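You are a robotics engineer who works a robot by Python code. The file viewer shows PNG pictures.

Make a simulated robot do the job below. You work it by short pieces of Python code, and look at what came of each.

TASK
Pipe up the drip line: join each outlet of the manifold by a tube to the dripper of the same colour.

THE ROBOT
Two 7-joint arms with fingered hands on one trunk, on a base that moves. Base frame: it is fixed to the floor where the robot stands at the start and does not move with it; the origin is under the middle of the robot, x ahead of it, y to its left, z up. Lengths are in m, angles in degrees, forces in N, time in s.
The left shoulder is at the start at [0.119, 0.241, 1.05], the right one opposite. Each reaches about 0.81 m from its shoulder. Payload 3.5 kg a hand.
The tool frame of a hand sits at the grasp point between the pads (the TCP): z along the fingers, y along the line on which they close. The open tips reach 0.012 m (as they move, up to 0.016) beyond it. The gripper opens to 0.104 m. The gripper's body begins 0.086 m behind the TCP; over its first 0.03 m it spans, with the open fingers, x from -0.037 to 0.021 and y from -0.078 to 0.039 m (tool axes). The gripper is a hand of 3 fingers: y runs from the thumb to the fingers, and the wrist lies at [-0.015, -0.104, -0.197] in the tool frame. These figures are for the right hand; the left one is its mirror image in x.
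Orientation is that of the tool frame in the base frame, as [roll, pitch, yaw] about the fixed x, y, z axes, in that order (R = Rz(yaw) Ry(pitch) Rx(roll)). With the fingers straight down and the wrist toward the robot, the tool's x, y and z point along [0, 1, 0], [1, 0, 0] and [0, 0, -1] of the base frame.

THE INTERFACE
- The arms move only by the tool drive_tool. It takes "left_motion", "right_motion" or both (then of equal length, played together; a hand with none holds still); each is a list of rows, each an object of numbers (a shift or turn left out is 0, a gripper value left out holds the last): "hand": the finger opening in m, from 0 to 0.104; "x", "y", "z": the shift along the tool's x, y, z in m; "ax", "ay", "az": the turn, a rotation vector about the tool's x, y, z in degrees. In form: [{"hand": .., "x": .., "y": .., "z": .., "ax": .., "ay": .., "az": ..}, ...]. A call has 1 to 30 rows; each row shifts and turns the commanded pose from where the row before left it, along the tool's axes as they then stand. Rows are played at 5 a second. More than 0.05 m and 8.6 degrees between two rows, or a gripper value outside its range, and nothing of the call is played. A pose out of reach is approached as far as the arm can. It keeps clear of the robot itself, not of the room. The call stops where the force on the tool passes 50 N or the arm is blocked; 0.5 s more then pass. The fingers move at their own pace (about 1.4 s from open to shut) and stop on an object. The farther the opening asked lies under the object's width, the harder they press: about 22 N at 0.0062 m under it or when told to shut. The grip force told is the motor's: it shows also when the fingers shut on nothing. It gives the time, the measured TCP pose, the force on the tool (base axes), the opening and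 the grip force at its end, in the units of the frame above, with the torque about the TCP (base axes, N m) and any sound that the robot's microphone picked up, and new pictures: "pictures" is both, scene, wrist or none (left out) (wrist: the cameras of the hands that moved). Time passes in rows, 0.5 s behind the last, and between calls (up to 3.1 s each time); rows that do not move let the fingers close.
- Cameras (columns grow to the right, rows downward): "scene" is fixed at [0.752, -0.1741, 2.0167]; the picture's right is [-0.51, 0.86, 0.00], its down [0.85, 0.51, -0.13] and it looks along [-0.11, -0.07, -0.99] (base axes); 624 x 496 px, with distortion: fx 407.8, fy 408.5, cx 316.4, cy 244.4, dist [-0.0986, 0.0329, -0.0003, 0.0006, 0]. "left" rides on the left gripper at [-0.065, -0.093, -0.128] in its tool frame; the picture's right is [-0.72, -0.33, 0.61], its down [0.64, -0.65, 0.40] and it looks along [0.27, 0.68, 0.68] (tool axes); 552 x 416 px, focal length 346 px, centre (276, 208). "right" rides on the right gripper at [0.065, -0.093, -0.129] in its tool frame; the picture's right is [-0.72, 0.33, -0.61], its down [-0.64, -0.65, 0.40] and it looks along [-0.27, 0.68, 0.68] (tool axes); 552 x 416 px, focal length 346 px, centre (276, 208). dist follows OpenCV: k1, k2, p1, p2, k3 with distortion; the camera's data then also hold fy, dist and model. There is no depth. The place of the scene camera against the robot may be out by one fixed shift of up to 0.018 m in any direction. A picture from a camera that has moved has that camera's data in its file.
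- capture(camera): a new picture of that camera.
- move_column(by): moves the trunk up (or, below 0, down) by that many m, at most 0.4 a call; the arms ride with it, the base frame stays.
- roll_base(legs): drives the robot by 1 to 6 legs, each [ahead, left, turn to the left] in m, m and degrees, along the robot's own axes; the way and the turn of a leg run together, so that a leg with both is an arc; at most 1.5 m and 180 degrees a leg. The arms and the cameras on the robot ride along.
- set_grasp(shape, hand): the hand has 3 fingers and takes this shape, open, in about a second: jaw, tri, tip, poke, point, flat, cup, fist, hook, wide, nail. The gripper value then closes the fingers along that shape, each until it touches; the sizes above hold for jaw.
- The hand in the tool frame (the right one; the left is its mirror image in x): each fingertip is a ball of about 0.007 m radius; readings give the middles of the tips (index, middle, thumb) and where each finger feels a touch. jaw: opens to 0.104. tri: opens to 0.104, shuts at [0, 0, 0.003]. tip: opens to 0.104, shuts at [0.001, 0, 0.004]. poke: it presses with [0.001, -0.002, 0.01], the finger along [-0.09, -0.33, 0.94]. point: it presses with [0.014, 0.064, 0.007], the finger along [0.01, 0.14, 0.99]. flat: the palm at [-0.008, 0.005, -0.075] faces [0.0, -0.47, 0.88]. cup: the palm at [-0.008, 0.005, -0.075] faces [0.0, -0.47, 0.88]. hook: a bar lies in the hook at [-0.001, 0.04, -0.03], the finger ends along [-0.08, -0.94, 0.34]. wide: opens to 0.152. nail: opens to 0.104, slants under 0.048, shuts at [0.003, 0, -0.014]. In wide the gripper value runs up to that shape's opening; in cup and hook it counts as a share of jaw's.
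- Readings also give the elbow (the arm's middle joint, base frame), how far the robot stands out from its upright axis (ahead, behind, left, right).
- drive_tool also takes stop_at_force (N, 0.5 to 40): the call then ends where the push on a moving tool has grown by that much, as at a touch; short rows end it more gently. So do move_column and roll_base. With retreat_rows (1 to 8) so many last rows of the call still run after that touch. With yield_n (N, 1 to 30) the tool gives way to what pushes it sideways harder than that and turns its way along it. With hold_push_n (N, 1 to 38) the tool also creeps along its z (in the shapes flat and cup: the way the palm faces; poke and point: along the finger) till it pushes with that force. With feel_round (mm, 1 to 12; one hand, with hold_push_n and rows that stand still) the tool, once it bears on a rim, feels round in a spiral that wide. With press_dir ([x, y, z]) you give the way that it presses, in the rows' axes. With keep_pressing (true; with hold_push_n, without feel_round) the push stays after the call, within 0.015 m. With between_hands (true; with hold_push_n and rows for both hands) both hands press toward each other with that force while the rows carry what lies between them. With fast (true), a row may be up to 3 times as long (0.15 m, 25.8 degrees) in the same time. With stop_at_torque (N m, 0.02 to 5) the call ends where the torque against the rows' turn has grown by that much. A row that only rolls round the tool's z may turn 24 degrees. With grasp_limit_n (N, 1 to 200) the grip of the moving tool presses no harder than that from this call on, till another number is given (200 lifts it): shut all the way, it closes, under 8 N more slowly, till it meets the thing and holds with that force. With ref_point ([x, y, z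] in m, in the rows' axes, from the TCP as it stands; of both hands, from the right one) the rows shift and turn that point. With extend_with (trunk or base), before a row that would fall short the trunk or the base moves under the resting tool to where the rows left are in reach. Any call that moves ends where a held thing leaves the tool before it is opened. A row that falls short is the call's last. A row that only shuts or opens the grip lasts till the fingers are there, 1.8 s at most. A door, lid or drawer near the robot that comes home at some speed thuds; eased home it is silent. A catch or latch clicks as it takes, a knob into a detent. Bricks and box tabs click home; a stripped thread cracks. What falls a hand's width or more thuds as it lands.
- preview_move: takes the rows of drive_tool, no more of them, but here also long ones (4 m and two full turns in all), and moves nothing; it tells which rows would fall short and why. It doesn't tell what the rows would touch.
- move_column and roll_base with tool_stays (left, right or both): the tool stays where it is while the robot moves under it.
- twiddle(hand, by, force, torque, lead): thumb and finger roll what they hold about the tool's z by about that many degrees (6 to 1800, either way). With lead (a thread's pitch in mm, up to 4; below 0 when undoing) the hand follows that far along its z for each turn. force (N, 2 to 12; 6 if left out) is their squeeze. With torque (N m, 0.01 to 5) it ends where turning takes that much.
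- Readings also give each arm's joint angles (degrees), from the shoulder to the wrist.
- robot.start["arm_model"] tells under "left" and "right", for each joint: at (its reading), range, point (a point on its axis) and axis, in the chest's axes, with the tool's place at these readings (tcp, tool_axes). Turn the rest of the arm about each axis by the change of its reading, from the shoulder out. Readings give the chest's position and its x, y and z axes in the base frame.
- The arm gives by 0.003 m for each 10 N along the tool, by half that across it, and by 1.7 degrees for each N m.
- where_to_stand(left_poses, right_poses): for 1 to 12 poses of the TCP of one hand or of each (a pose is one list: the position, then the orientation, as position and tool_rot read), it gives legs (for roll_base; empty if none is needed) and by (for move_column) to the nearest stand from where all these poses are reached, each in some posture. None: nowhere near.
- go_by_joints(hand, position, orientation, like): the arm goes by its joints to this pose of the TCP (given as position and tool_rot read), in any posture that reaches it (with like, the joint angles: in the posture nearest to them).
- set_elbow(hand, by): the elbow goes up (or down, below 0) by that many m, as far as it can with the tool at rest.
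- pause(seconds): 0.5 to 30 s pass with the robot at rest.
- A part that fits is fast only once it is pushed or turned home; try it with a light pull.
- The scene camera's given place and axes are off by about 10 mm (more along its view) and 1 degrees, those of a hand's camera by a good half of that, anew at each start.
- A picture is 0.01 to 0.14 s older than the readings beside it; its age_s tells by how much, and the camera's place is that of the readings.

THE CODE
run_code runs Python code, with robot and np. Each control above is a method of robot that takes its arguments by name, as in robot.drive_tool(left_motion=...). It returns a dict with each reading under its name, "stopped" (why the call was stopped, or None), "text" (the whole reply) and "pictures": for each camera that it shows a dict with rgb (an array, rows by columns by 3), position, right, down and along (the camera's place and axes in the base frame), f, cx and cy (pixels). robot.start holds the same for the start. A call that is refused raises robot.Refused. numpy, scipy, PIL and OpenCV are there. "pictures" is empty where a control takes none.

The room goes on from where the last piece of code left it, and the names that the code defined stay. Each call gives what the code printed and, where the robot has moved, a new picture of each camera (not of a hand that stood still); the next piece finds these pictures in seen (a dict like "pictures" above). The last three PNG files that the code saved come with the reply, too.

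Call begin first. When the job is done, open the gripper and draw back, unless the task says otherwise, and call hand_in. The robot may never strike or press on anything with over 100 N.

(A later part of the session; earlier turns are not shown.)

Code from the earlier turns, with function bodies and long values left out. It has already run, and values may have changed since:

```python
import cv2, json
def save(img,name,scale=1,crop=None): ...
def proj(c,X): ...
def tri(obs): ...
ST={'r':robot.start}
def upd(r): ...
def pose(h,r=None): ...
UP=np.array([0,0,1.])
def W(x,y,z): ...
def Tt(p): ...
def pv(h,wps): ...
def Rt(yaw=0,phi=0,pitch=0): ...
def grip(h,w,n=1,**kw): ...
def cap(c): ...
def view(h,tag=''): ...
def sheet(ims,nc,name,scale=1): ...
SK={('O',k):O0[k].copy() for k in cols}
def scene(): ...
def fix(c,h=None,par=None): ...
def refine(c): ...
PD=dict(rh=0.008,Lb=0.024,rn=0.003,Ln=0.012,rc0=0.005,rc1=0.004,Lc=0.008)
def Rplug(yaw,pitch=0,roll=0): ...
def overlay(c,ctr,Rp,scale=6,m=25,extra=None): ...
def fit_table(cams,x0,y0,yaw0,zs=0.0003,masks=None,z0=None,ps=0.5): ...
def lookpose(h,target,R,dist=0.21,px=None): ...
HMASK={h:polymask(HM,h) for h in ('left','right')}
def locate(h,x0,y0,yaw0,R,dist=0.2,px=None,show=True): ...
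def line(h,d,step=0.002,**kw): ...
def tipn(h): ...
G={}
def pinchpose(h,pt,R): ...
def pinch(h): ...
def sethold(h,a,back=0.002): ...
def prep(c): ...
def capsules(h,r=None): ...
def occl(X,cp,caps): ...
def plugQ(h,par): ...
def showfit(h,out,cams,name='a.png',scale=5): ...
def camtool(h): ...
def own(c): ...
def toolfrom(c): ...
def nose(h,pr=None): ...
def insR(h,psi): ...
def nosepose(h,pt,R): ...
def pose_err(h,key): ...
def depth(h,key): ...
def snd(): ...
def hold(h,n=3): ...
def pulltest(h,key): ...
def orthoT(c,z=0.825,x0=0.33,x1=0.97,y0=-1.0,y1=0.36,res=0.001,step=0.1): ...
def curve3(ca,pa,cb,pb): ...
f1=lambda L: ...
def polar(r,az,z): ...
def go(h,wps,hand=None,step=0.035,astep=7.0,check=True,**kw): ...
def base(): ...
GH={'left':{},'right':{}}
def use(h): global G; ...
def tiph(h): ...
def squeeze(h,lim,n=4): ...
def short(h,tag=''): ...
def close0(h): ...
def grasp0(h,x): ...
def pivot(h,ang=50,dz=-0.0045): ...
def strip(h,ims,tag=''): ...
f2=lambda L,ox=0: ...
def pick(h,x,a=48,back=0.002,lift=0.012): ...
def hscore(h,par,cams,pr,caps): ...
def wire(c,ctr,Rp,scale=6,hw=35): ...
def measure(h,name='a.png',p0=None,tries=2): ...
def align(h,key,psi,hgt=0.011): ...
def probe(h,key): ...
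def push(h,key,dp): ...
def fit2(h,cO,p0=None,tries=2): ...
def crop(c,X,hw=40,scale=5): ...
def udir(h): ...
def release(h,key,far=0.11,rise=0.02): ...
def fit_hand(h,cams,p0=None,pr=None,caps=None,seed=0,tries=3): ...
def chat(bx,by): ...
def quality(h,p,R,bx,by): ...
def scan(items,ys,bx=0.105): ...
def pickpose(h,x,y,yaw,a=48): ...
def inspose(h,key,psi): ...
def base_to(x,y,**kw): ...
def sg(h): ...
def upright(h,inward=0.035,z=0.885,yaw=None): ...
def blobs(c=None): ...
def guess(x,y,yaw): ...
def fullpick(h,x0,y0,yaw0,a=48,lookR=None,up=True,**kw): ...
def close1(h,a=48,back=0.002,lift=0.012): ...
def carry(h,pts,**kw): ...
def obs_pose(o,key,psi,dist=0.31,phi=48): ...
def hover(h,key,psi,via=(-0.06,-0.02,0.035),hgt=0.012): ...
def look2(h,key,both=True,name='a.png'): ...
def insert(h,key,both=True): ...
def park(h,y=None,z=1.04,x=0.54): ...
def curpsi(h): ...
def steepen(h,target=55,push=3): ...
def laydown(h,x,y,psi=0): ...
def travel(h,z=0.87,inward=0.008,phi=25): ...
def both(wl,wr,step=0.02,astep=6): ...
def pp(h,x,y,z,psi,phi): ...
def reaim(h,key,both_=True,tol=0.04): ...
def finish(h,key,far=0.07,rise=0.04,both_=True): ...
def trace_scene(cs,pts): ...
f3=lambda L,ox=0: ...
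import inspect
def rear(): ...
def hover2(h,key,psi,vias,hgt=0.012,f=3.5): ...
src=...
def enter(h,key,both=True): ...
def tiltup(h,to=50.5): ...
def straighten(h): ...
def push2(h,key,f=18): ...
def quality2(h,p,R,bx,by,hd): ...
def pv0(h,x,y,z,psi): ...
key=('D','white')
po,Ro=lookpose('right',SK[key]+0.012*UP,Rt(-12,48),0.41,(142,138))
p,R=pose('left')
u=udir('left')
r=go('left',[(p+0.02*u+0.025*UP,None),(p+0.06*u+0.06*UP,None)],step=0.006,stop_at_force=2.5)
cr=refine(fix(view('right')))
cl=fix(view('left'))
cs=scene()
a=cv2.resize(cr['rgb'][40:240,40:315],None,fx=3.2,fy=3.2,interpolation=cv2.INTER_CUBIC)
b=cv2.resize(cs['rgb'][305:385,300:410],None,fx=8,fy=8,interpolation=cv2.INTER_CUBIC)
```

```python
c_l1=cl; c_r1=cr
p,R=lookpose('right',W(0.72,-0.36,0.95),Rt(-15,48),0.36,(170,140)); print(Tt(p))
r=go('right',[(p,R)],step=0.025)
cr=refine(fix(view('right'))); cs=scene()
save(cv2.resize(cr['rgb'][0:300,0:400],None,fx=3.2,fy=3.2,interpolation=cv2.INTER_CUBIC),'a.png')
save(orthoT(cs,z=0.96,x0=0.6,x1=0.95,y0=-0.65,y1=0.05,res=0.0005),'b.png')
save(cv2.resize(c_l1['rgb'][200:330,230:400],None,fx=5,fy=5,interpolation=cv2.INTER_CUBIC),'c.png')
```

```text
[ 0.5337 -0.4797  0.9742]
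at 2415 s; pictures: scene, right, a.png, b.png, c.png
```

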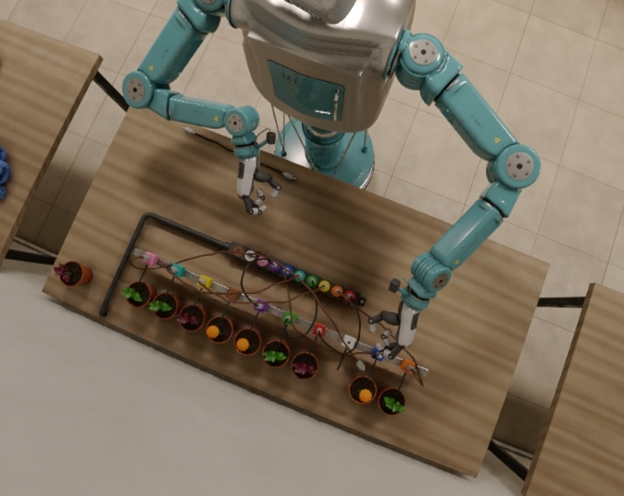

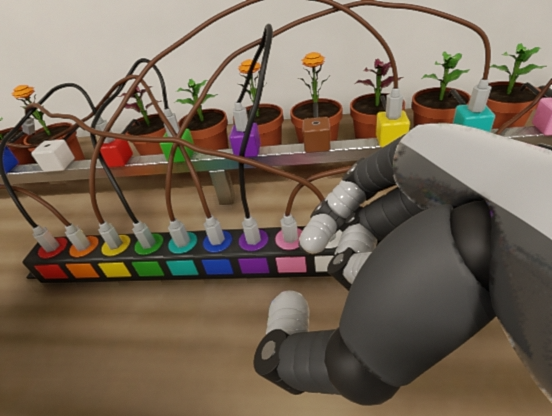

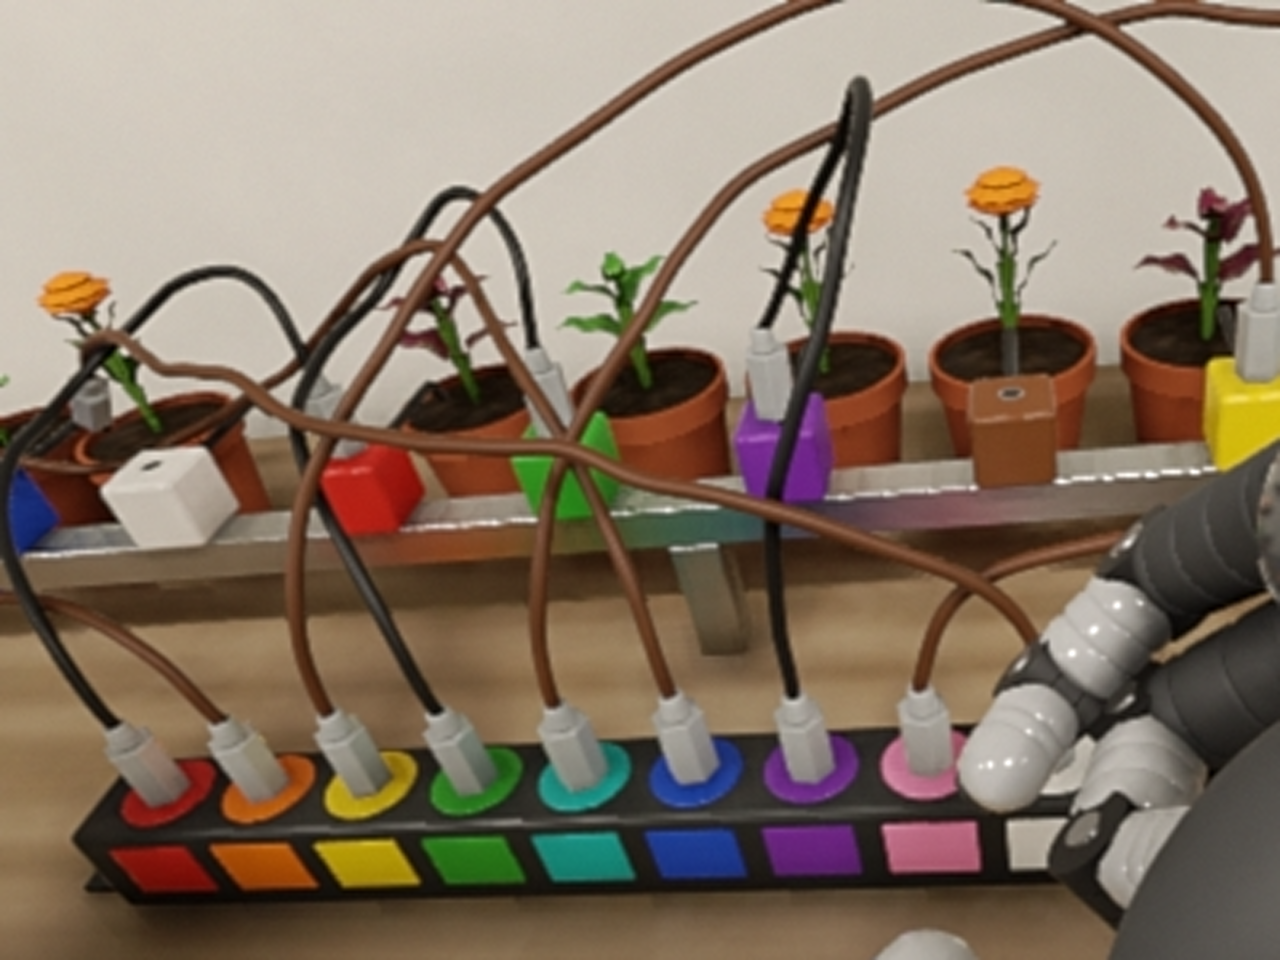

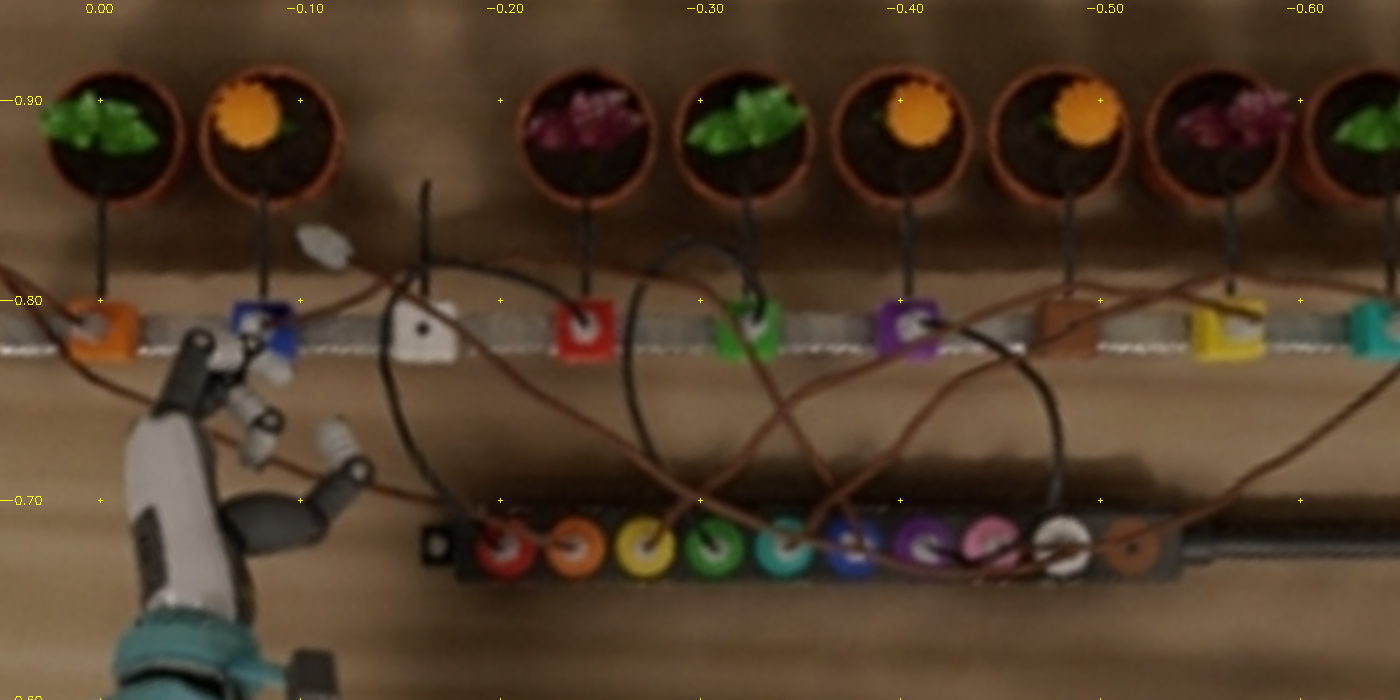

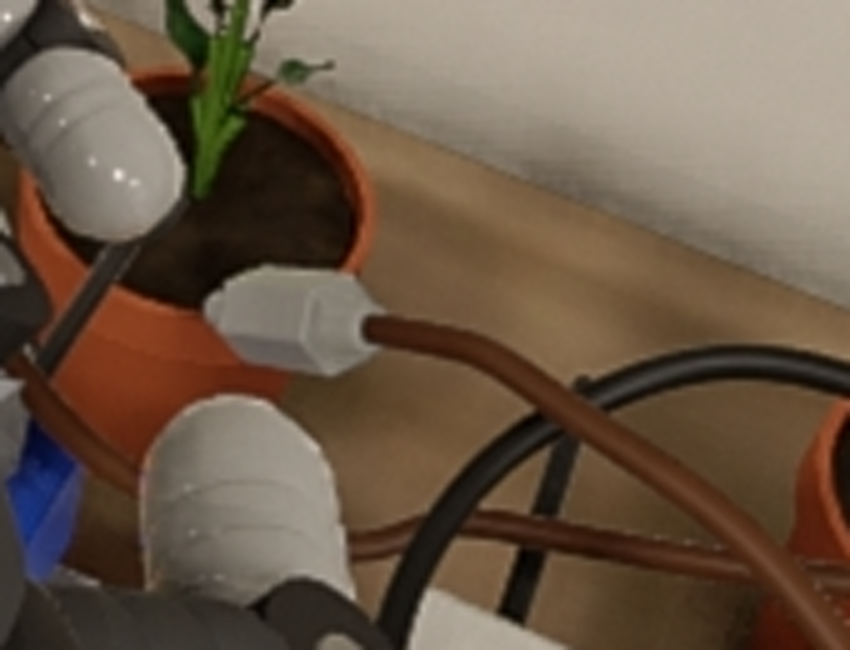

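```python
pl_rear=(230+368/5,200+327/5); pl_nose=(230+212/5,200+305/5)
X1,e1=tri([(c_l1,230+300/5,200+318/5),(cs,300+(1365-880)/8,305+480/8)]); print(Tt(X1),e1)
p,R=lookpose('left',X1,Rt(-10,-25),0.21,(400,240)); print(Tt(p),pv('left',[(p,R)])['text'][:200])
for bx,by in ((0.1,-0.5),(0.1,-0.4),(0.1,-0.3),(0.1,-0.2),(0.1,-0.1)):
    Rg=Rt(-30,0); print(by,quality2('left',X1-Rg@tipn('left'),Rg,bx,by,0),quality2('left',p,R,bx,by,0))
print(PD)
```

```text
[ 0.8298 -0.1095  0.9347] [0.0016, 0.0016]
[ 0.8344 -0.0388  0.9637] left hand would fall short: row 3, 4 (row 3: the arm is stretched; short by 0.022 m and 10.0 degrees; no clear posture reaches the last pose from here; it does with the base 0.071 m ahead and 0.071 to
-0.5 -52 -95
-0.4 -24 -40
-0.3 -12 -22
-0.2 -19 -8
-0.1 -44 -13
{'rh': 0.0079, 'Lb': 0.024, 'rn': 0.003, 'Ln': 0.012, 'rc0': 0.0044, 'rc1': 0.0035, 'Lc': 0.008}
at 2415 s; pictures: scene
```

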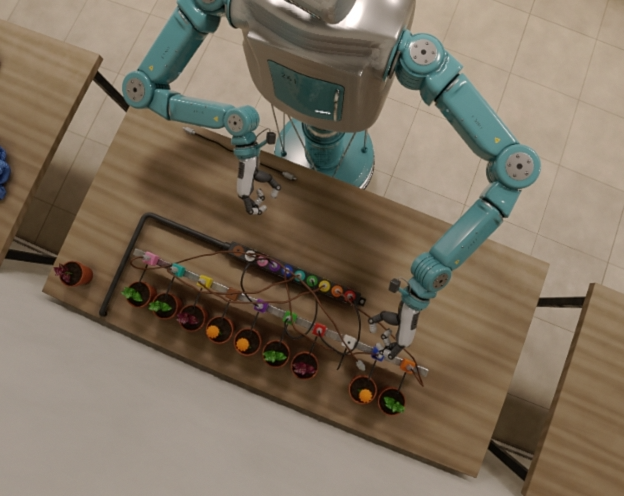

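```python
op=[(340,256),(400,285),(450,325),(500,368),(550,402),(600,432),(650,467),(700,498),(750,522),(800,542),(850,558),(920,572),(1000,572)]
sp=[proj(cs,W(0.95-y*0.0005,0.05-x*0.0005,0.96)) for x,y in op]
Cw=curve3(cr,[(x/3.2,y/3.2) for x,y in [(105,338),(165,370),(225,377),(290,415),(400,440),(560,445),(760,510)]],cs,sp)
print('left view'); Cw2=curve3(c_l1,[(230+x/5,200+y/5) for x,y in [(380,328),(480,345),(560,400),(660,470),(740,535),(830,630)]]+[(440,383),(465,408)],cs,sp)
for by in (-0.5,-0.4,-0.3,-0.2,-0.1):
    Rg=Rt(-38,0); print(by,quality2('left',W(0.755,-0.205,0.97),Rg,0.1,by,0),quality2('right',W(0.755,-0.205,0.97),Rg,0.1,by,0))
```

```text
[ 0.7976 -0.1626  0.973 ] [0.0001, 0.0001]
[ 0.756  -0.2149  0.9758] [0.0001, 0.0001]
[ 0.7294 -0.2564  0.9829] [0.0, 0.0]
[ 0.7096 -0.286   0.978 ] [0.0, 0.0]
[ 0.687  -0.3305  0.9787] [0.0001, 0.0001]
[ 0.6698 -0.3832  0.9826] [0.0002, 0.0002]
[ 0.6643 -0.4307  0.9627] [0.0005, 0.0005]
left view
[ 0.8203 -0.1243  0.9499] [0.0002, 0.0002]
[ 0.813  -0.1387  0.9627] [0.0003, 0.0003]
[ 0.8065 -0.1514  0.9657] [0.0001, 0.0001]
[ 0.7952 -0.1654  0.9731] [0.0001, 0.0001]
[ 0.7876 -0.1752  0.9768] [0.0004, 0.0004]
[ 0.7775 -0.1868  0.9793] [0.0, 0.0]
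[ 0.7569 -0.2133  0.9768] [0.0001, 0.0001]
[ 0.7489 -0.2251  0.9781] [0.0002, 0.0002]
-0.5 32 -459
-0.4 39 -336
-0.3 37 -212
-0.2 26 0
-0.1 -18 21
at 2415 s; pictures: none, as the robot has not moved
```

```python
po,Ro=lookpose('right',W(0.76,-0.20,0.97),Rt(-14,48),0.38,(142,138)); print(Tt(po))
r=go('right',[(po,Ro)],step=0.025)
r=go('left',[(W(0.72,-0.08,1.09),Rt(20,-30)),(W(0.72,-0.16,1.11),Rt(-37,0))],step=0.02,stop_at_force=3); print(r['stopped'])
upd(robot.set_grasp(shape='tri',hand='left')); grip('left',0.022,6,grasp_limit_n=8)
print(ST['r']['left_fingertips'])
T0=W(0.752,-0.22,0.977)
r=go('left',[(T0+0.07*UP,Rt(-37,0)),(T0+0.022*UP,Rt(-37,0))],step=0.01,stop_at_force=3); print(r['stopped'])
cl=fix(view('left')); cr=refine(fix(view('right')))
sheet([crop(cl,T0,70,4),crop(cr,T0,70,4)],2,'a.png')
```

```text
[ 0.5686 -0.3552  0.9938]
None
[[-0.0084, 0.0181, 0.0036], [0.0076, 0.0178, 0.0037], [-0.0002, -0.0197, 0.003]]
None
at 2434 s; pictures: scene, right, left, a.png
```

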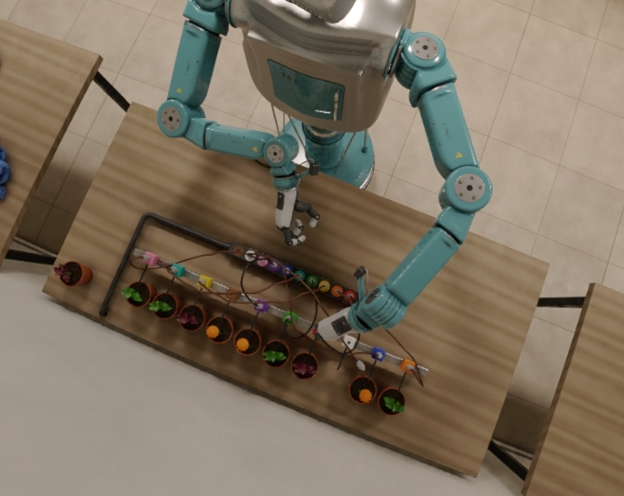

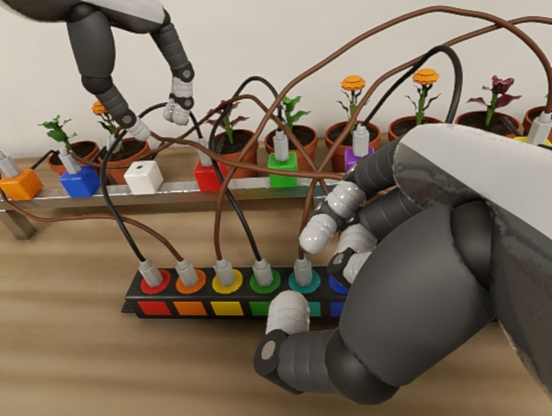

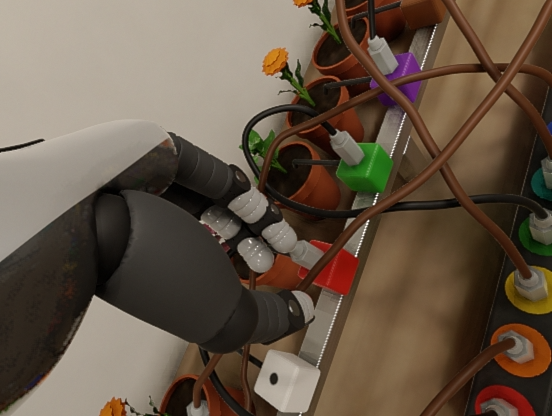

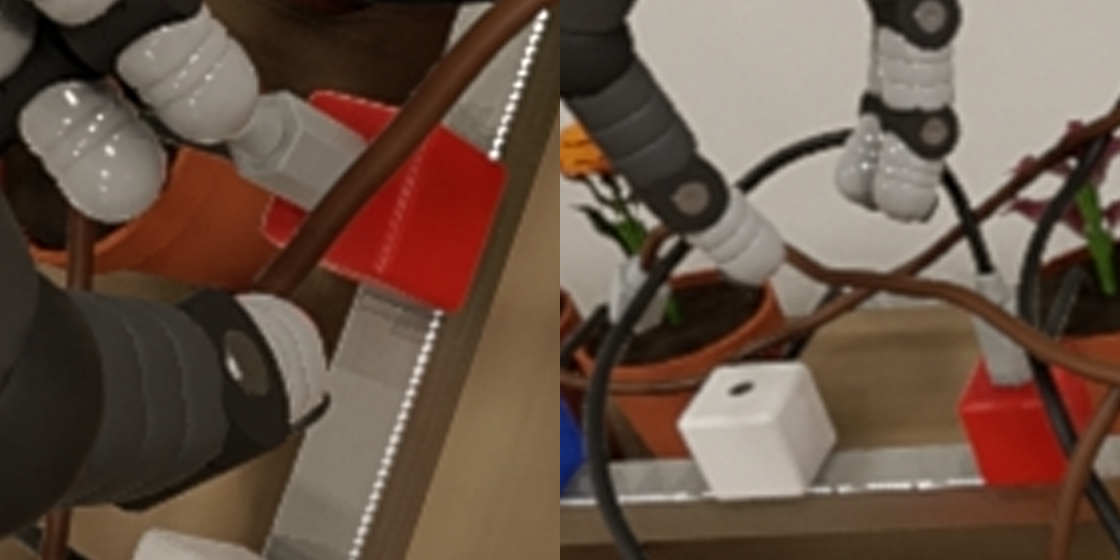

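```python
r=line('left',-0.024*UP,0.004,stop_at_force=3); print(r['stopped'])
r=squeeze('left',15,6); print(r['left_gripper_width'],r['left_grasp_force'],r.get('left_touch'))
c1=view('right')
r=go('left',[(T0+W(-0.008,-0.008,0.04),None)],step=0.006,stop_at_force=3); print(r['stopped'])
c2=view('right')
sheet([cv2.resize(c['rgb'][40:260,30:310],None,fx=2.6,fy=2.6,interpolation=cv2.INTER_CUBIC) for c in (c1,c2)],2,'a.png')
```

```text
None
0.0 15.9 None
None
at 2440 s; pictures: scene, left, a.png
```

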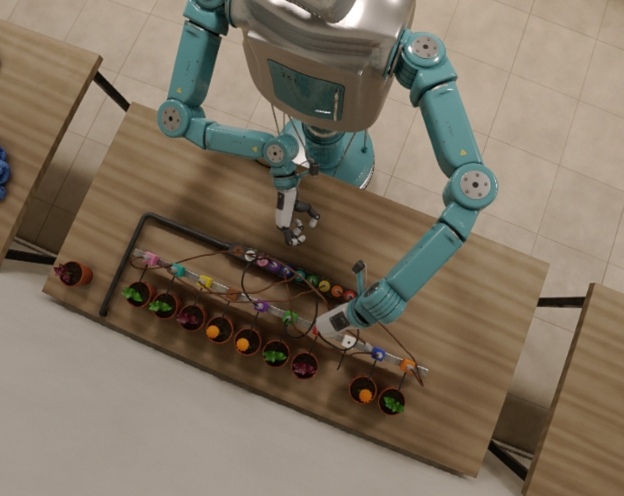

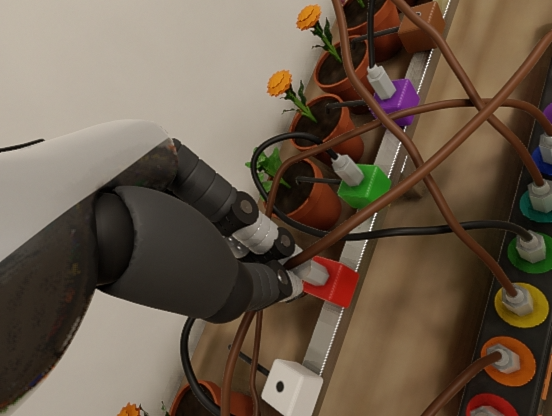

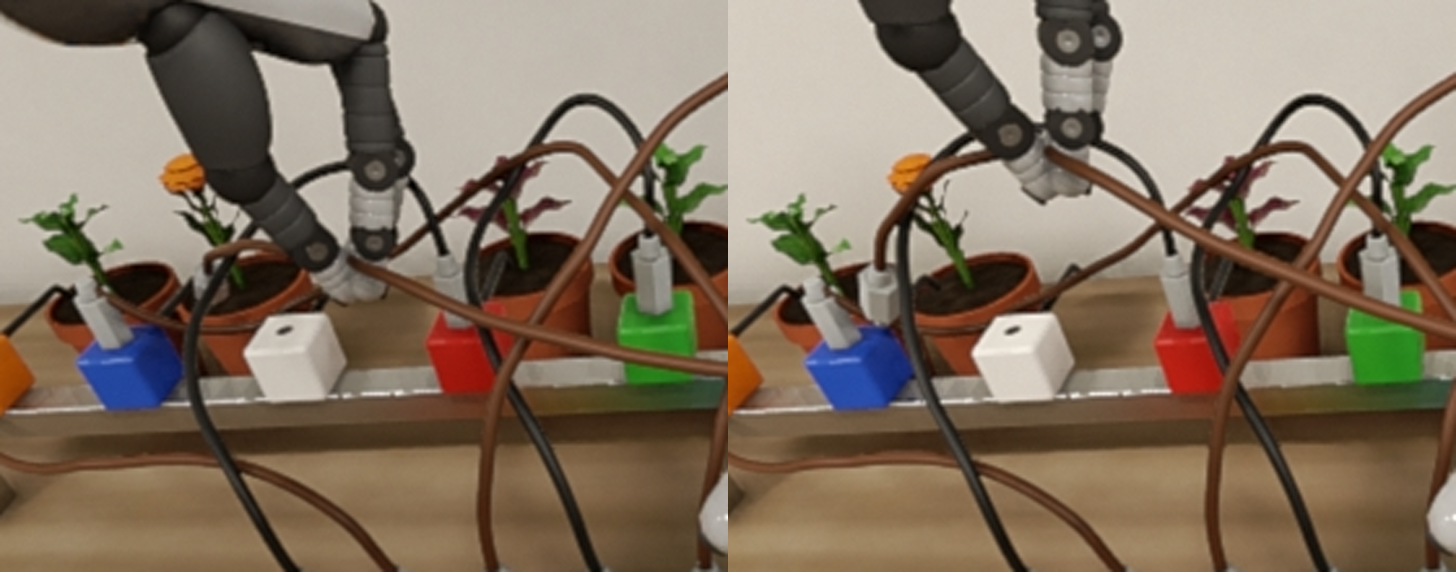

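```python
r=go('left',[(W(0.735,-0.235,1.055),None),(W(0.715,-0.25,1.09),None)],step=0.006,stop_at_force=2.5); print(r['stopped'],Tt(r['left_wrist_force']))
c2=view('right')
save(cv2.resize(c2['rgb'][0:260,0:330],None,fx=2.6,fy=2.6,interpolation=cv2.INTER_CUBIC),'a.png')
```

```text
None [ 0.3115  0.0543 -1.    ]
at 2445 s; pictures: scene, left, a.png
```

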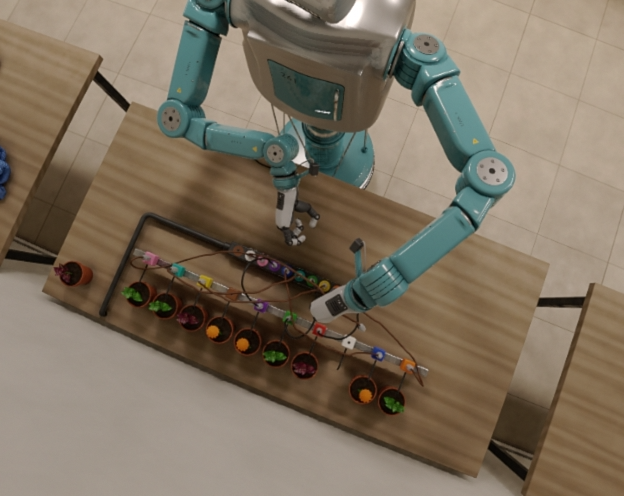

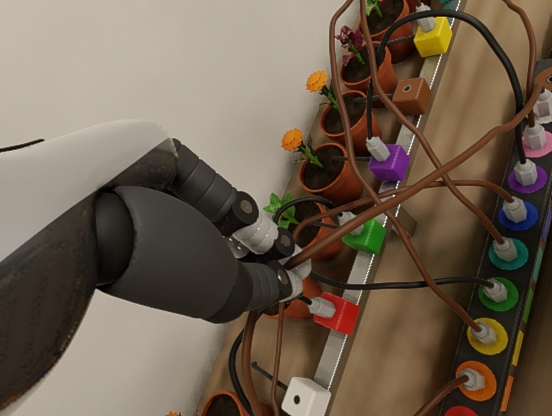

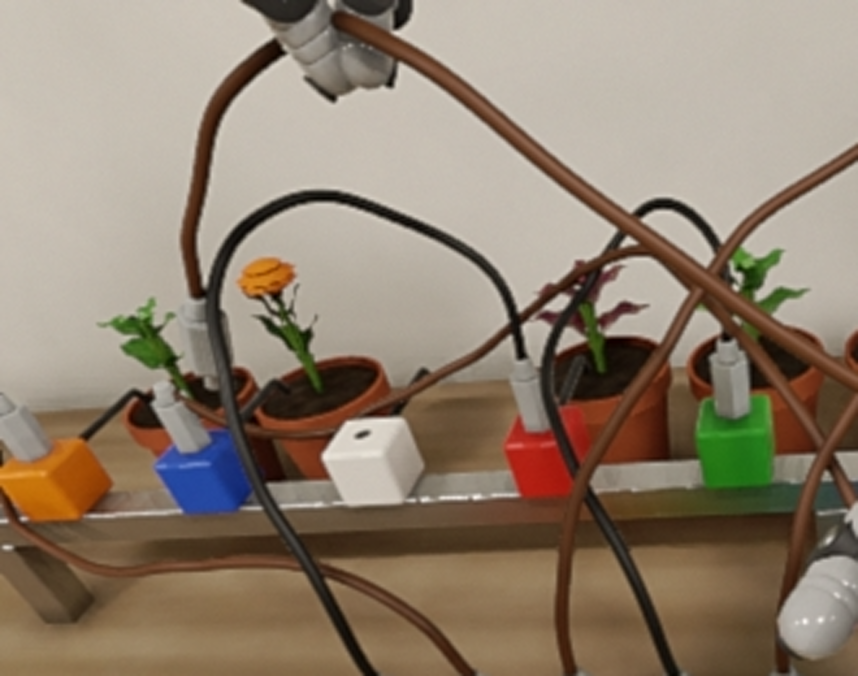

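```python
po,Ro=lookpose('right',W(0.60,-0.16,0.92),Rt(15,48),0.42,(142,170)); print(Tt(po),pv('right',[(po,Ro)])['text'][:100])
r=go('right',[(W(0.53,-0.47,0.98),Rt(10,48))],step=0.02)
r=go('left',[(W(0.67,-0.225,1.10),Rt(-25,0)),(W(0.60,-0.215,1.10),Rt(-5,0)),(W(0.56,-0.22,1.07),Rt(12,0))],step=0.008,astep=4,stop_at_force=2.5); print(r['stopped'],Tt(r['left_wrist_force']))
c2=view('right')
```

```text
[ 0.5094 -0.4139  0.9895] every row is in reach
right fingertips at the last pose, as now bent (base frame): [[0.589, -0.333, 
STOPPED: stopped in row 6 (left hand): the force on the tool changed by as much as was asked; the commanded pose now lies on the row's line, as far along as the tool got
off target 0.1364 m 42.2 deg
stopped in row 6 (left hand): the force on the tool changed by as much as was asked; the commanded pose now lies on the row's line, as far along as the tool got [ 0.5778 -2.2105 -1.1   ]
at 2449 s; pictures: scene, right, left
```

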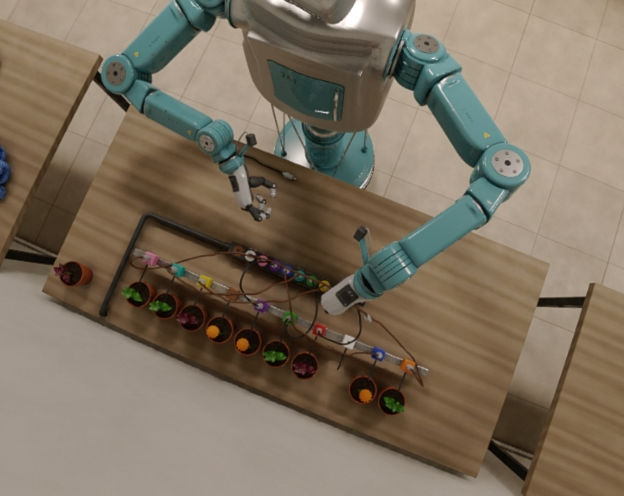

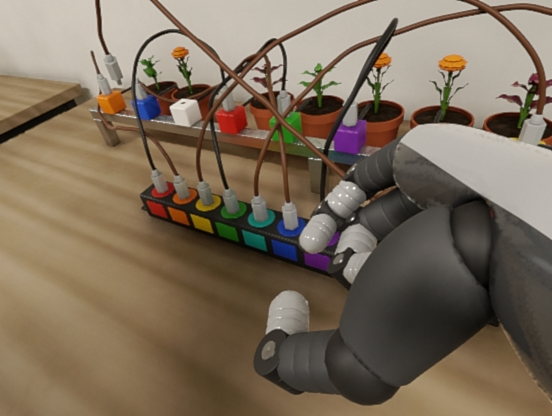

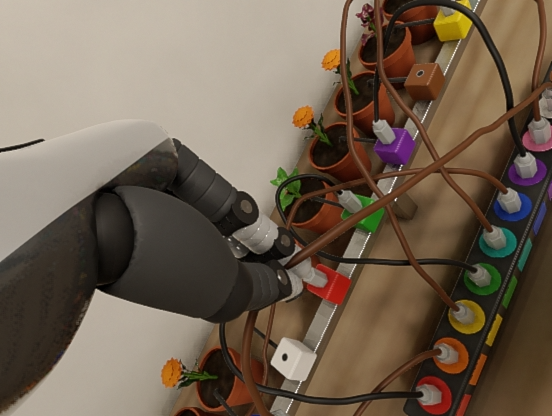

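```python
r=go('left',[(W(0.68,-0.252,1.085),Rt(-20,0)),(W(0.64,-0.255,1.075),Rt(-3,0)),(W(0.58,-0.255,1.045),Rt(12,0)),(W(0.55,-0.245,0.99),Rt(20,0))],step=0.008,astep=4,stop_at_force=3); print(r['stopped'],Tt(r['left_wrist_force']))
c2=view('right')
```

```text
None [0.4699 0.435  0.1   ]
at 2458 s; pictures: scene, left
```

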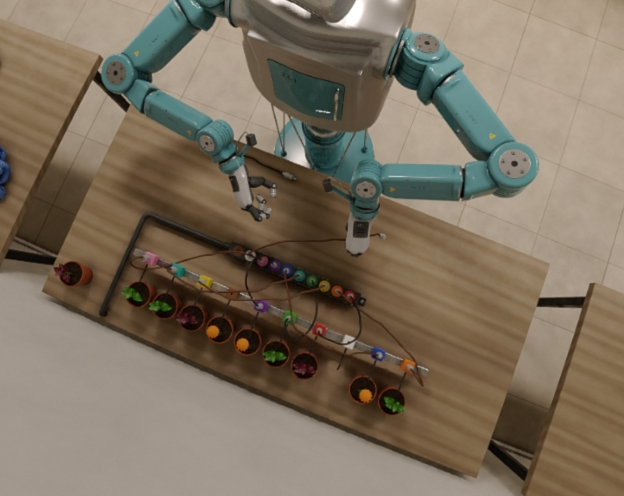

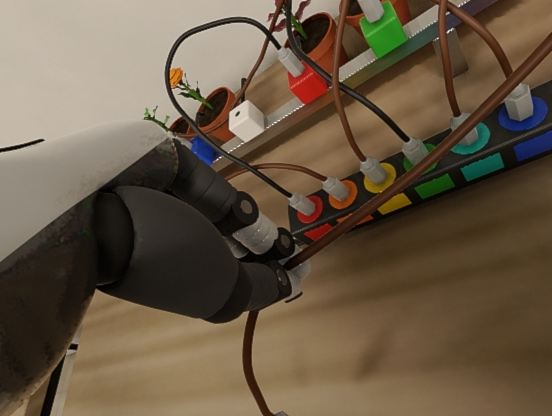

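```python
cr=refine(fix(view('right'))); cs=scene()
save(cv2.resize(cr['rgb'][0:330,0:330],None,fx=2.6,fy=2.6,interpolation=cv2.INTER_CUBIC),'a.png')
save(cv2.resize(cs['rgb'][200:280,310:420],None,fx=6,fy=6,interpolation=cv2.INTER_CUBIC),'b.png')
```

```text
at 2458 s; pictures: a.png, b.png
```

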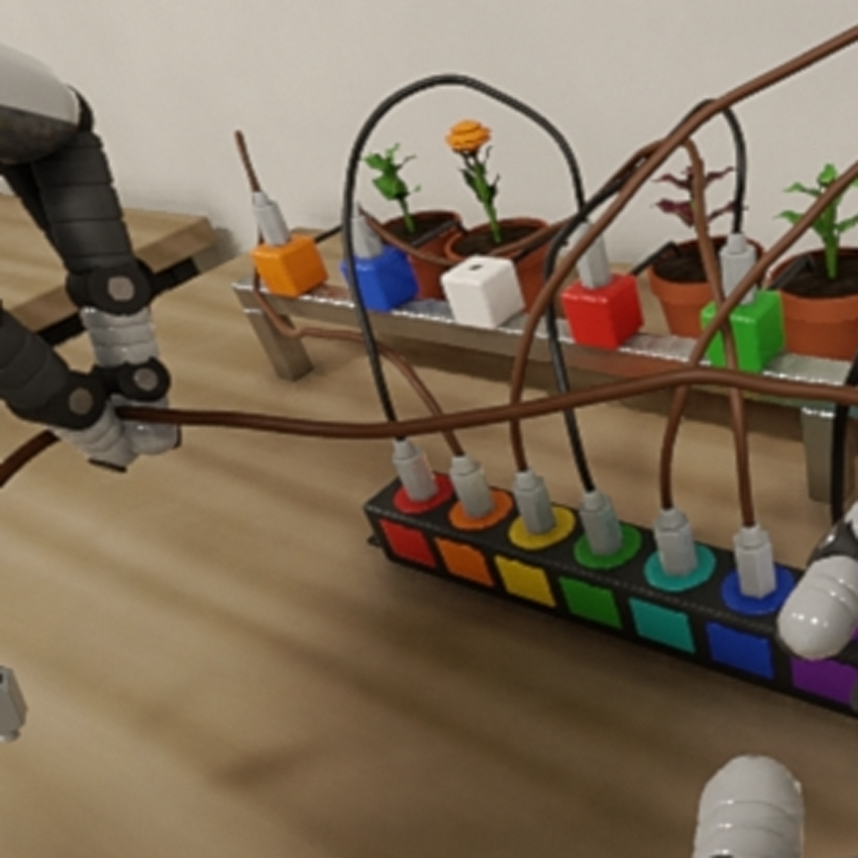

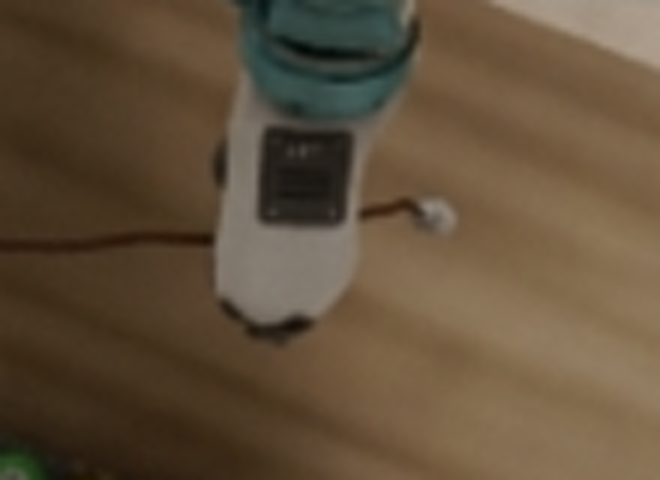

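```python
ims=[]
for w in [(0.552,-0.228,0.965),(0.555,-0.232,0.94),(0.563,-0.255,0.91),(0.57,-0.272,0.87)]:
    r=go('left',[(W(*w),Rt(20,0))],step=0.006,stop_at_force=3); ims.append(cv2.resize(cap('scene')['rgb'][205:275,320:420],None,fx=4,fy=4,interpolation=cv2.INTER_CUBIC))
    if r['stopped']: break
sheet(ims,2,'a.png')
```

```text
at 2467 s; pictures: scene, left, a.png
```

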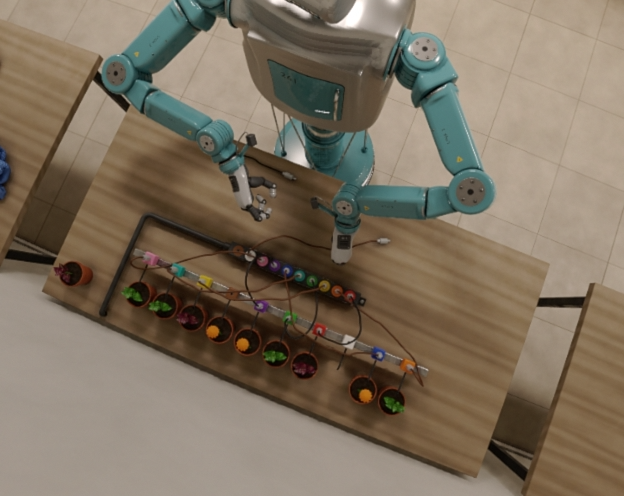

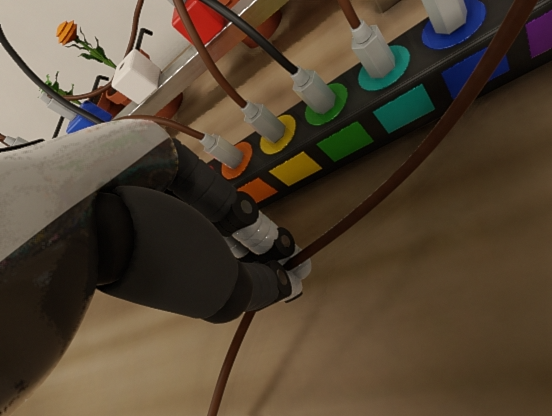

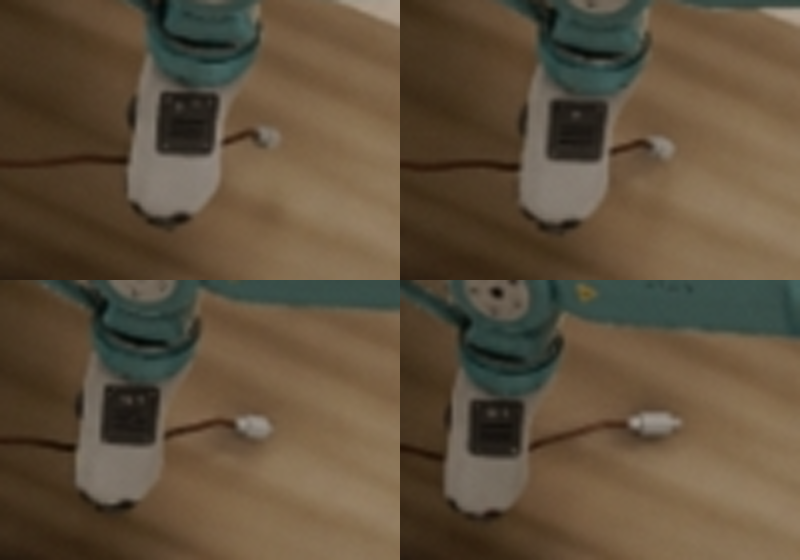

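```python
grip('left',0.045,5)
r=go('left',[(W(0.565,-0.27,0.93),None),(W(0.55,-0.22,1.0),None)],step=0.01,stop_at_force=2.5); print(r['stopped'])
r=go('left',[(W(0.53,-0.14,1.03),Rt(15,-10))],step=0.02)
upd(robot.set_grasp(shape='nail',hand='left')); grip('left',0.024,5)
save(orthoT(scene()),'a.png')
```

```text
None
at 2480 s; pictures: scene, left, a.png
```

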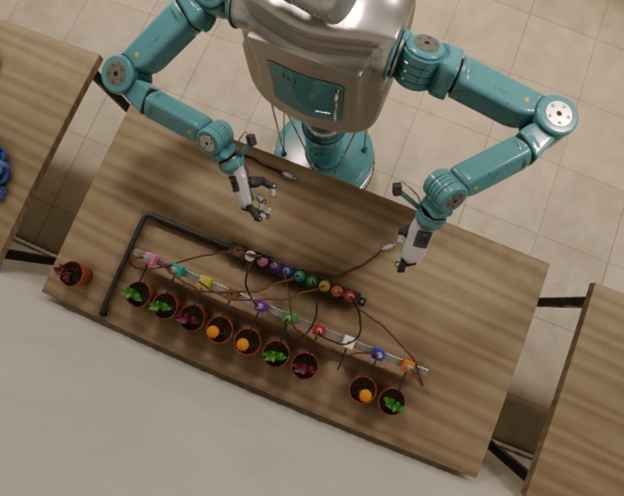

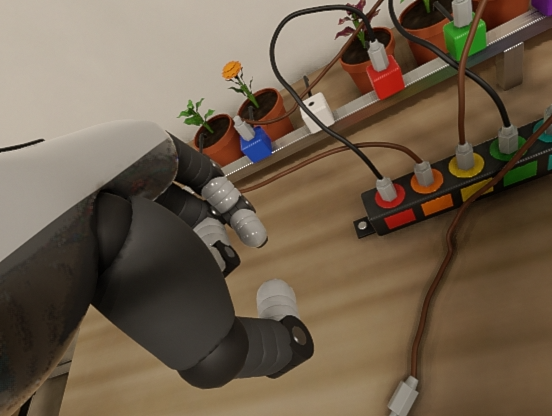

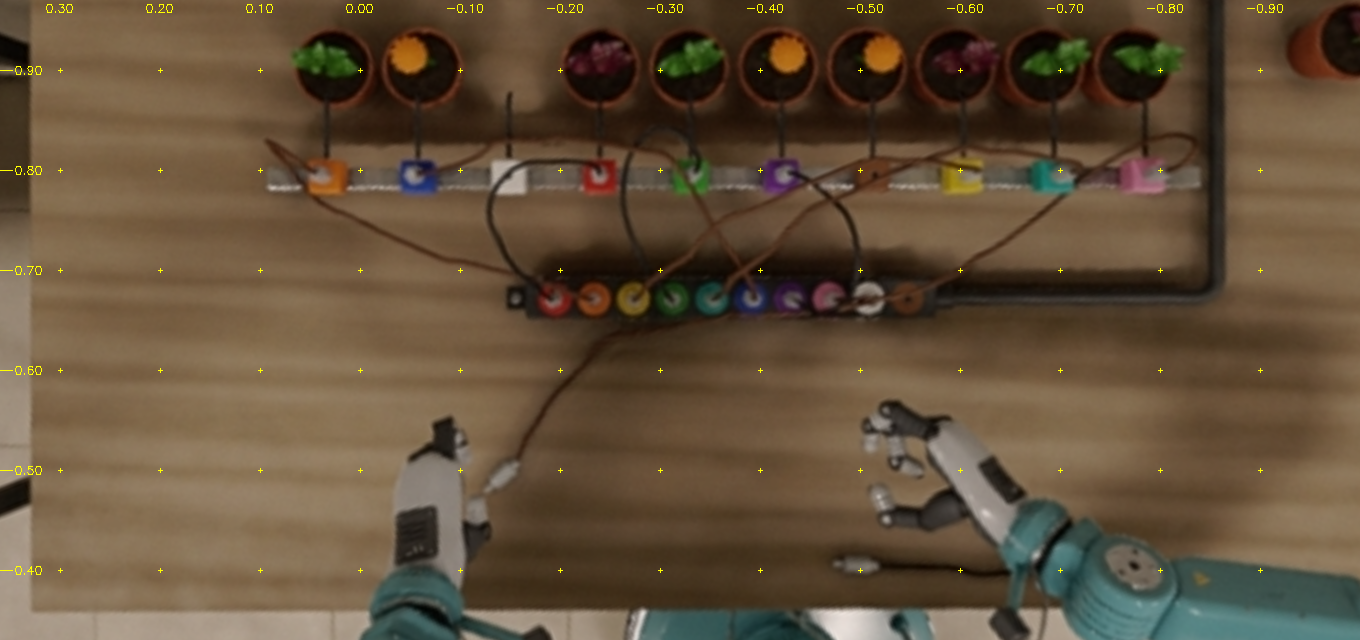

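```python
r=go('right',[(W(0.55,-0.60,1.0),Rt(0,40)),(W(0.56,-0.72,1.04),Rt(0,25))],step=0.025)
it=pickpose('left',0.497,-0.145,133)
for bx in (0.1,0.05): print([quality2(*it,bx,by,0) for by in (-0.6,-0.5,-0.4,-0.3)])
base_to(0.09,-0.44)
src=inspect.getsource(fullpick).replace('if e<0.022:','if e<0.03:'); exec(src)
ok=fullpick('left',*guess(0.497,-0.145,133),up=False,a=52) and travel('left',phi=38)
```

```text
[3, -4, 2, -2]
[6, -7, 2, -4]
base [ 0.0871 -0.4428  0.15  ]
Traceback (most recent call last):
  File "code220", line 5, in <module>
    src=inspect.getsource(fullpick).replace('if e<0.022:','if e<0.03:'); exec(src)
        ~~~~~~~~~~~~~~~~~^^^^^^^^^^
OSError: could not get source code
at 2485 s; pictures: scene, right, left
```

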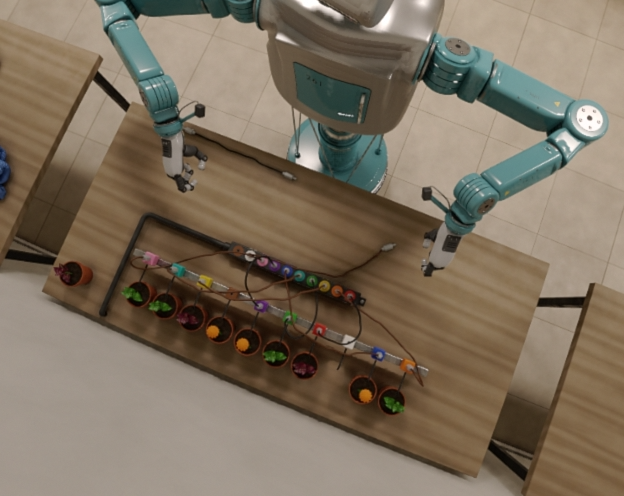

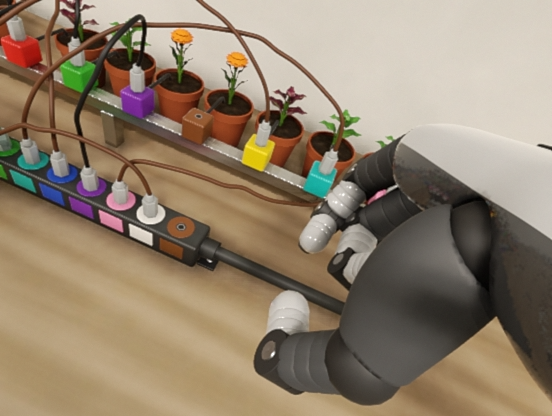

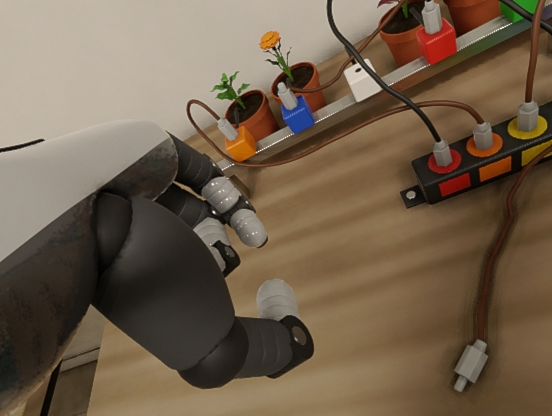

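```python
def fullpick(h,x0,y0,yaw0,a=48,lookR=None,up=False,emax=0.03):
    x,c=locate(h,x0,y0,yaw0,Rt(yaw0+90*sg(h),0) if lookR is None else lookR,show=False); ims=[overlay(c,W(*x[:3]),Rplug(*x[3:]),3)]
    _,e=fit_table([c],x[0],x[1],x[3],masks=[HMASK[h]]); ok=False
    if e<emax: ok=pick(h,x,a=a); ims+=G['ims']
    GH[h]['sheet']=[cv2.resize(i,(240,240),interpolation=cv2.INTER_AREA) for i in ims]; sheet(GH[h]['sheet'],4,'%s.png'%h[0])
    print(h,'picked',ok); return ok
def toppick(h,x0,y0,yaw0,dpsi):
    use(h); x,c=locate(h,x0,y0,yaw0,Rt(yaw0+dpsi,0),show=False); ims=[overlay(c,W(*x[:3]),Rplug(*x[3:]),3)]
    _,e=fit_table([c],x[0],x[1],x[3],masks=[HMASK[h]])
    if e>0.03: sheet(ims,1,'a.png'); return False
    R=Rt(x[3]+dpsi,0); g=W(*x[:3])-R@tipn(h)
    r=go(h,[(g+0.05*UP,R)],hand=0.024); r=go(h,[(g+0.018*UP,R)],step=0.012,stop_at_force=5)
    c=refine(fix(view(h))); ims.append(overlay(c,W(*x[:3]),Rplug(*x[3:]),3))
    r=line(h,-0.024*UP,0.002,stop_at_force=3); short(h,'down')
    upd(robot.drive_tool(**{h+'_motion':[{'hand':0.0}]+[{}]*5},grasp_limit_n=5,hold_push_n=3)); squeeze(h,9,4); short(h,'shut')
    r=line(h,0.012*UP,0.003)
    for lim in (12,16,22): r=squeeze(h,lim,4)
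    short(h,'firm'); ims.append(cv2.resize(view(h)['rgb'][150:330,190:370],(330,330))); sheet(ims,3,'a.png')
    return r.get(h+'_touch') is not None
def topplace(h,x,y,psi):
    r=go(h,[pv0(h,x,y,0.85,psi)],step=0.01,astep=5,stop_at_force=3)
    if r['stopped']: return False
    r=line(h,-0.03*UP,0.002,stop_at_force=2); short(h,'laid')
    grip(h,0.026,4); line(h,0.06*UP,0.012,stop_at_force=3); grip(h,0.022,1); return True
ok=toppick('left',*guess(0.497,-0.145,133),-90)
if ok:
    r=go('left',[pv0('left',0.52,-0.11,0.855,25)],step=0.01,stop_at_force=3)
    print(topplace('left',0.555,-0.07,8))
    base_to(0.08,-0.30)
    save(orthoT(scene(),y0=-0.7),'b.png')
```

```text
no blob near
plug [  0.4963  -0.1425   0.8267 132.9239   0.1015  -1.9559] err 0.0173
down l gap 38.8 touch [[-5.5, 14.8, -6.7], None, None] g 0.1 Fz 1.1 h [7.9, 8.6]
shut l gap 22.3 touch [[-4.6, 9.0, -12.9], None, [-3.0, -5.9, -14.9]] g 8.3 Fz 1.9 h [7.4, 8.8]
firm l gap 19.2 touch [[-4.6, 7.8, -13.7], None, [-3.6, -6.3, -15.2]] g 21.5 Fz -0.3 h [16.1, 18.8]
laid l gap 19.1 touch [[-3.4, 7.2, -13.1], None, [-3.2, -5.7, -15.3]] g 22.3 Fz 1.7 h [7.1, 9.7]
True
base [ 0.0801 -0.2942  0.55  ]
at 2514 s; pictures: scene, right, left, a.png, b.png
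```

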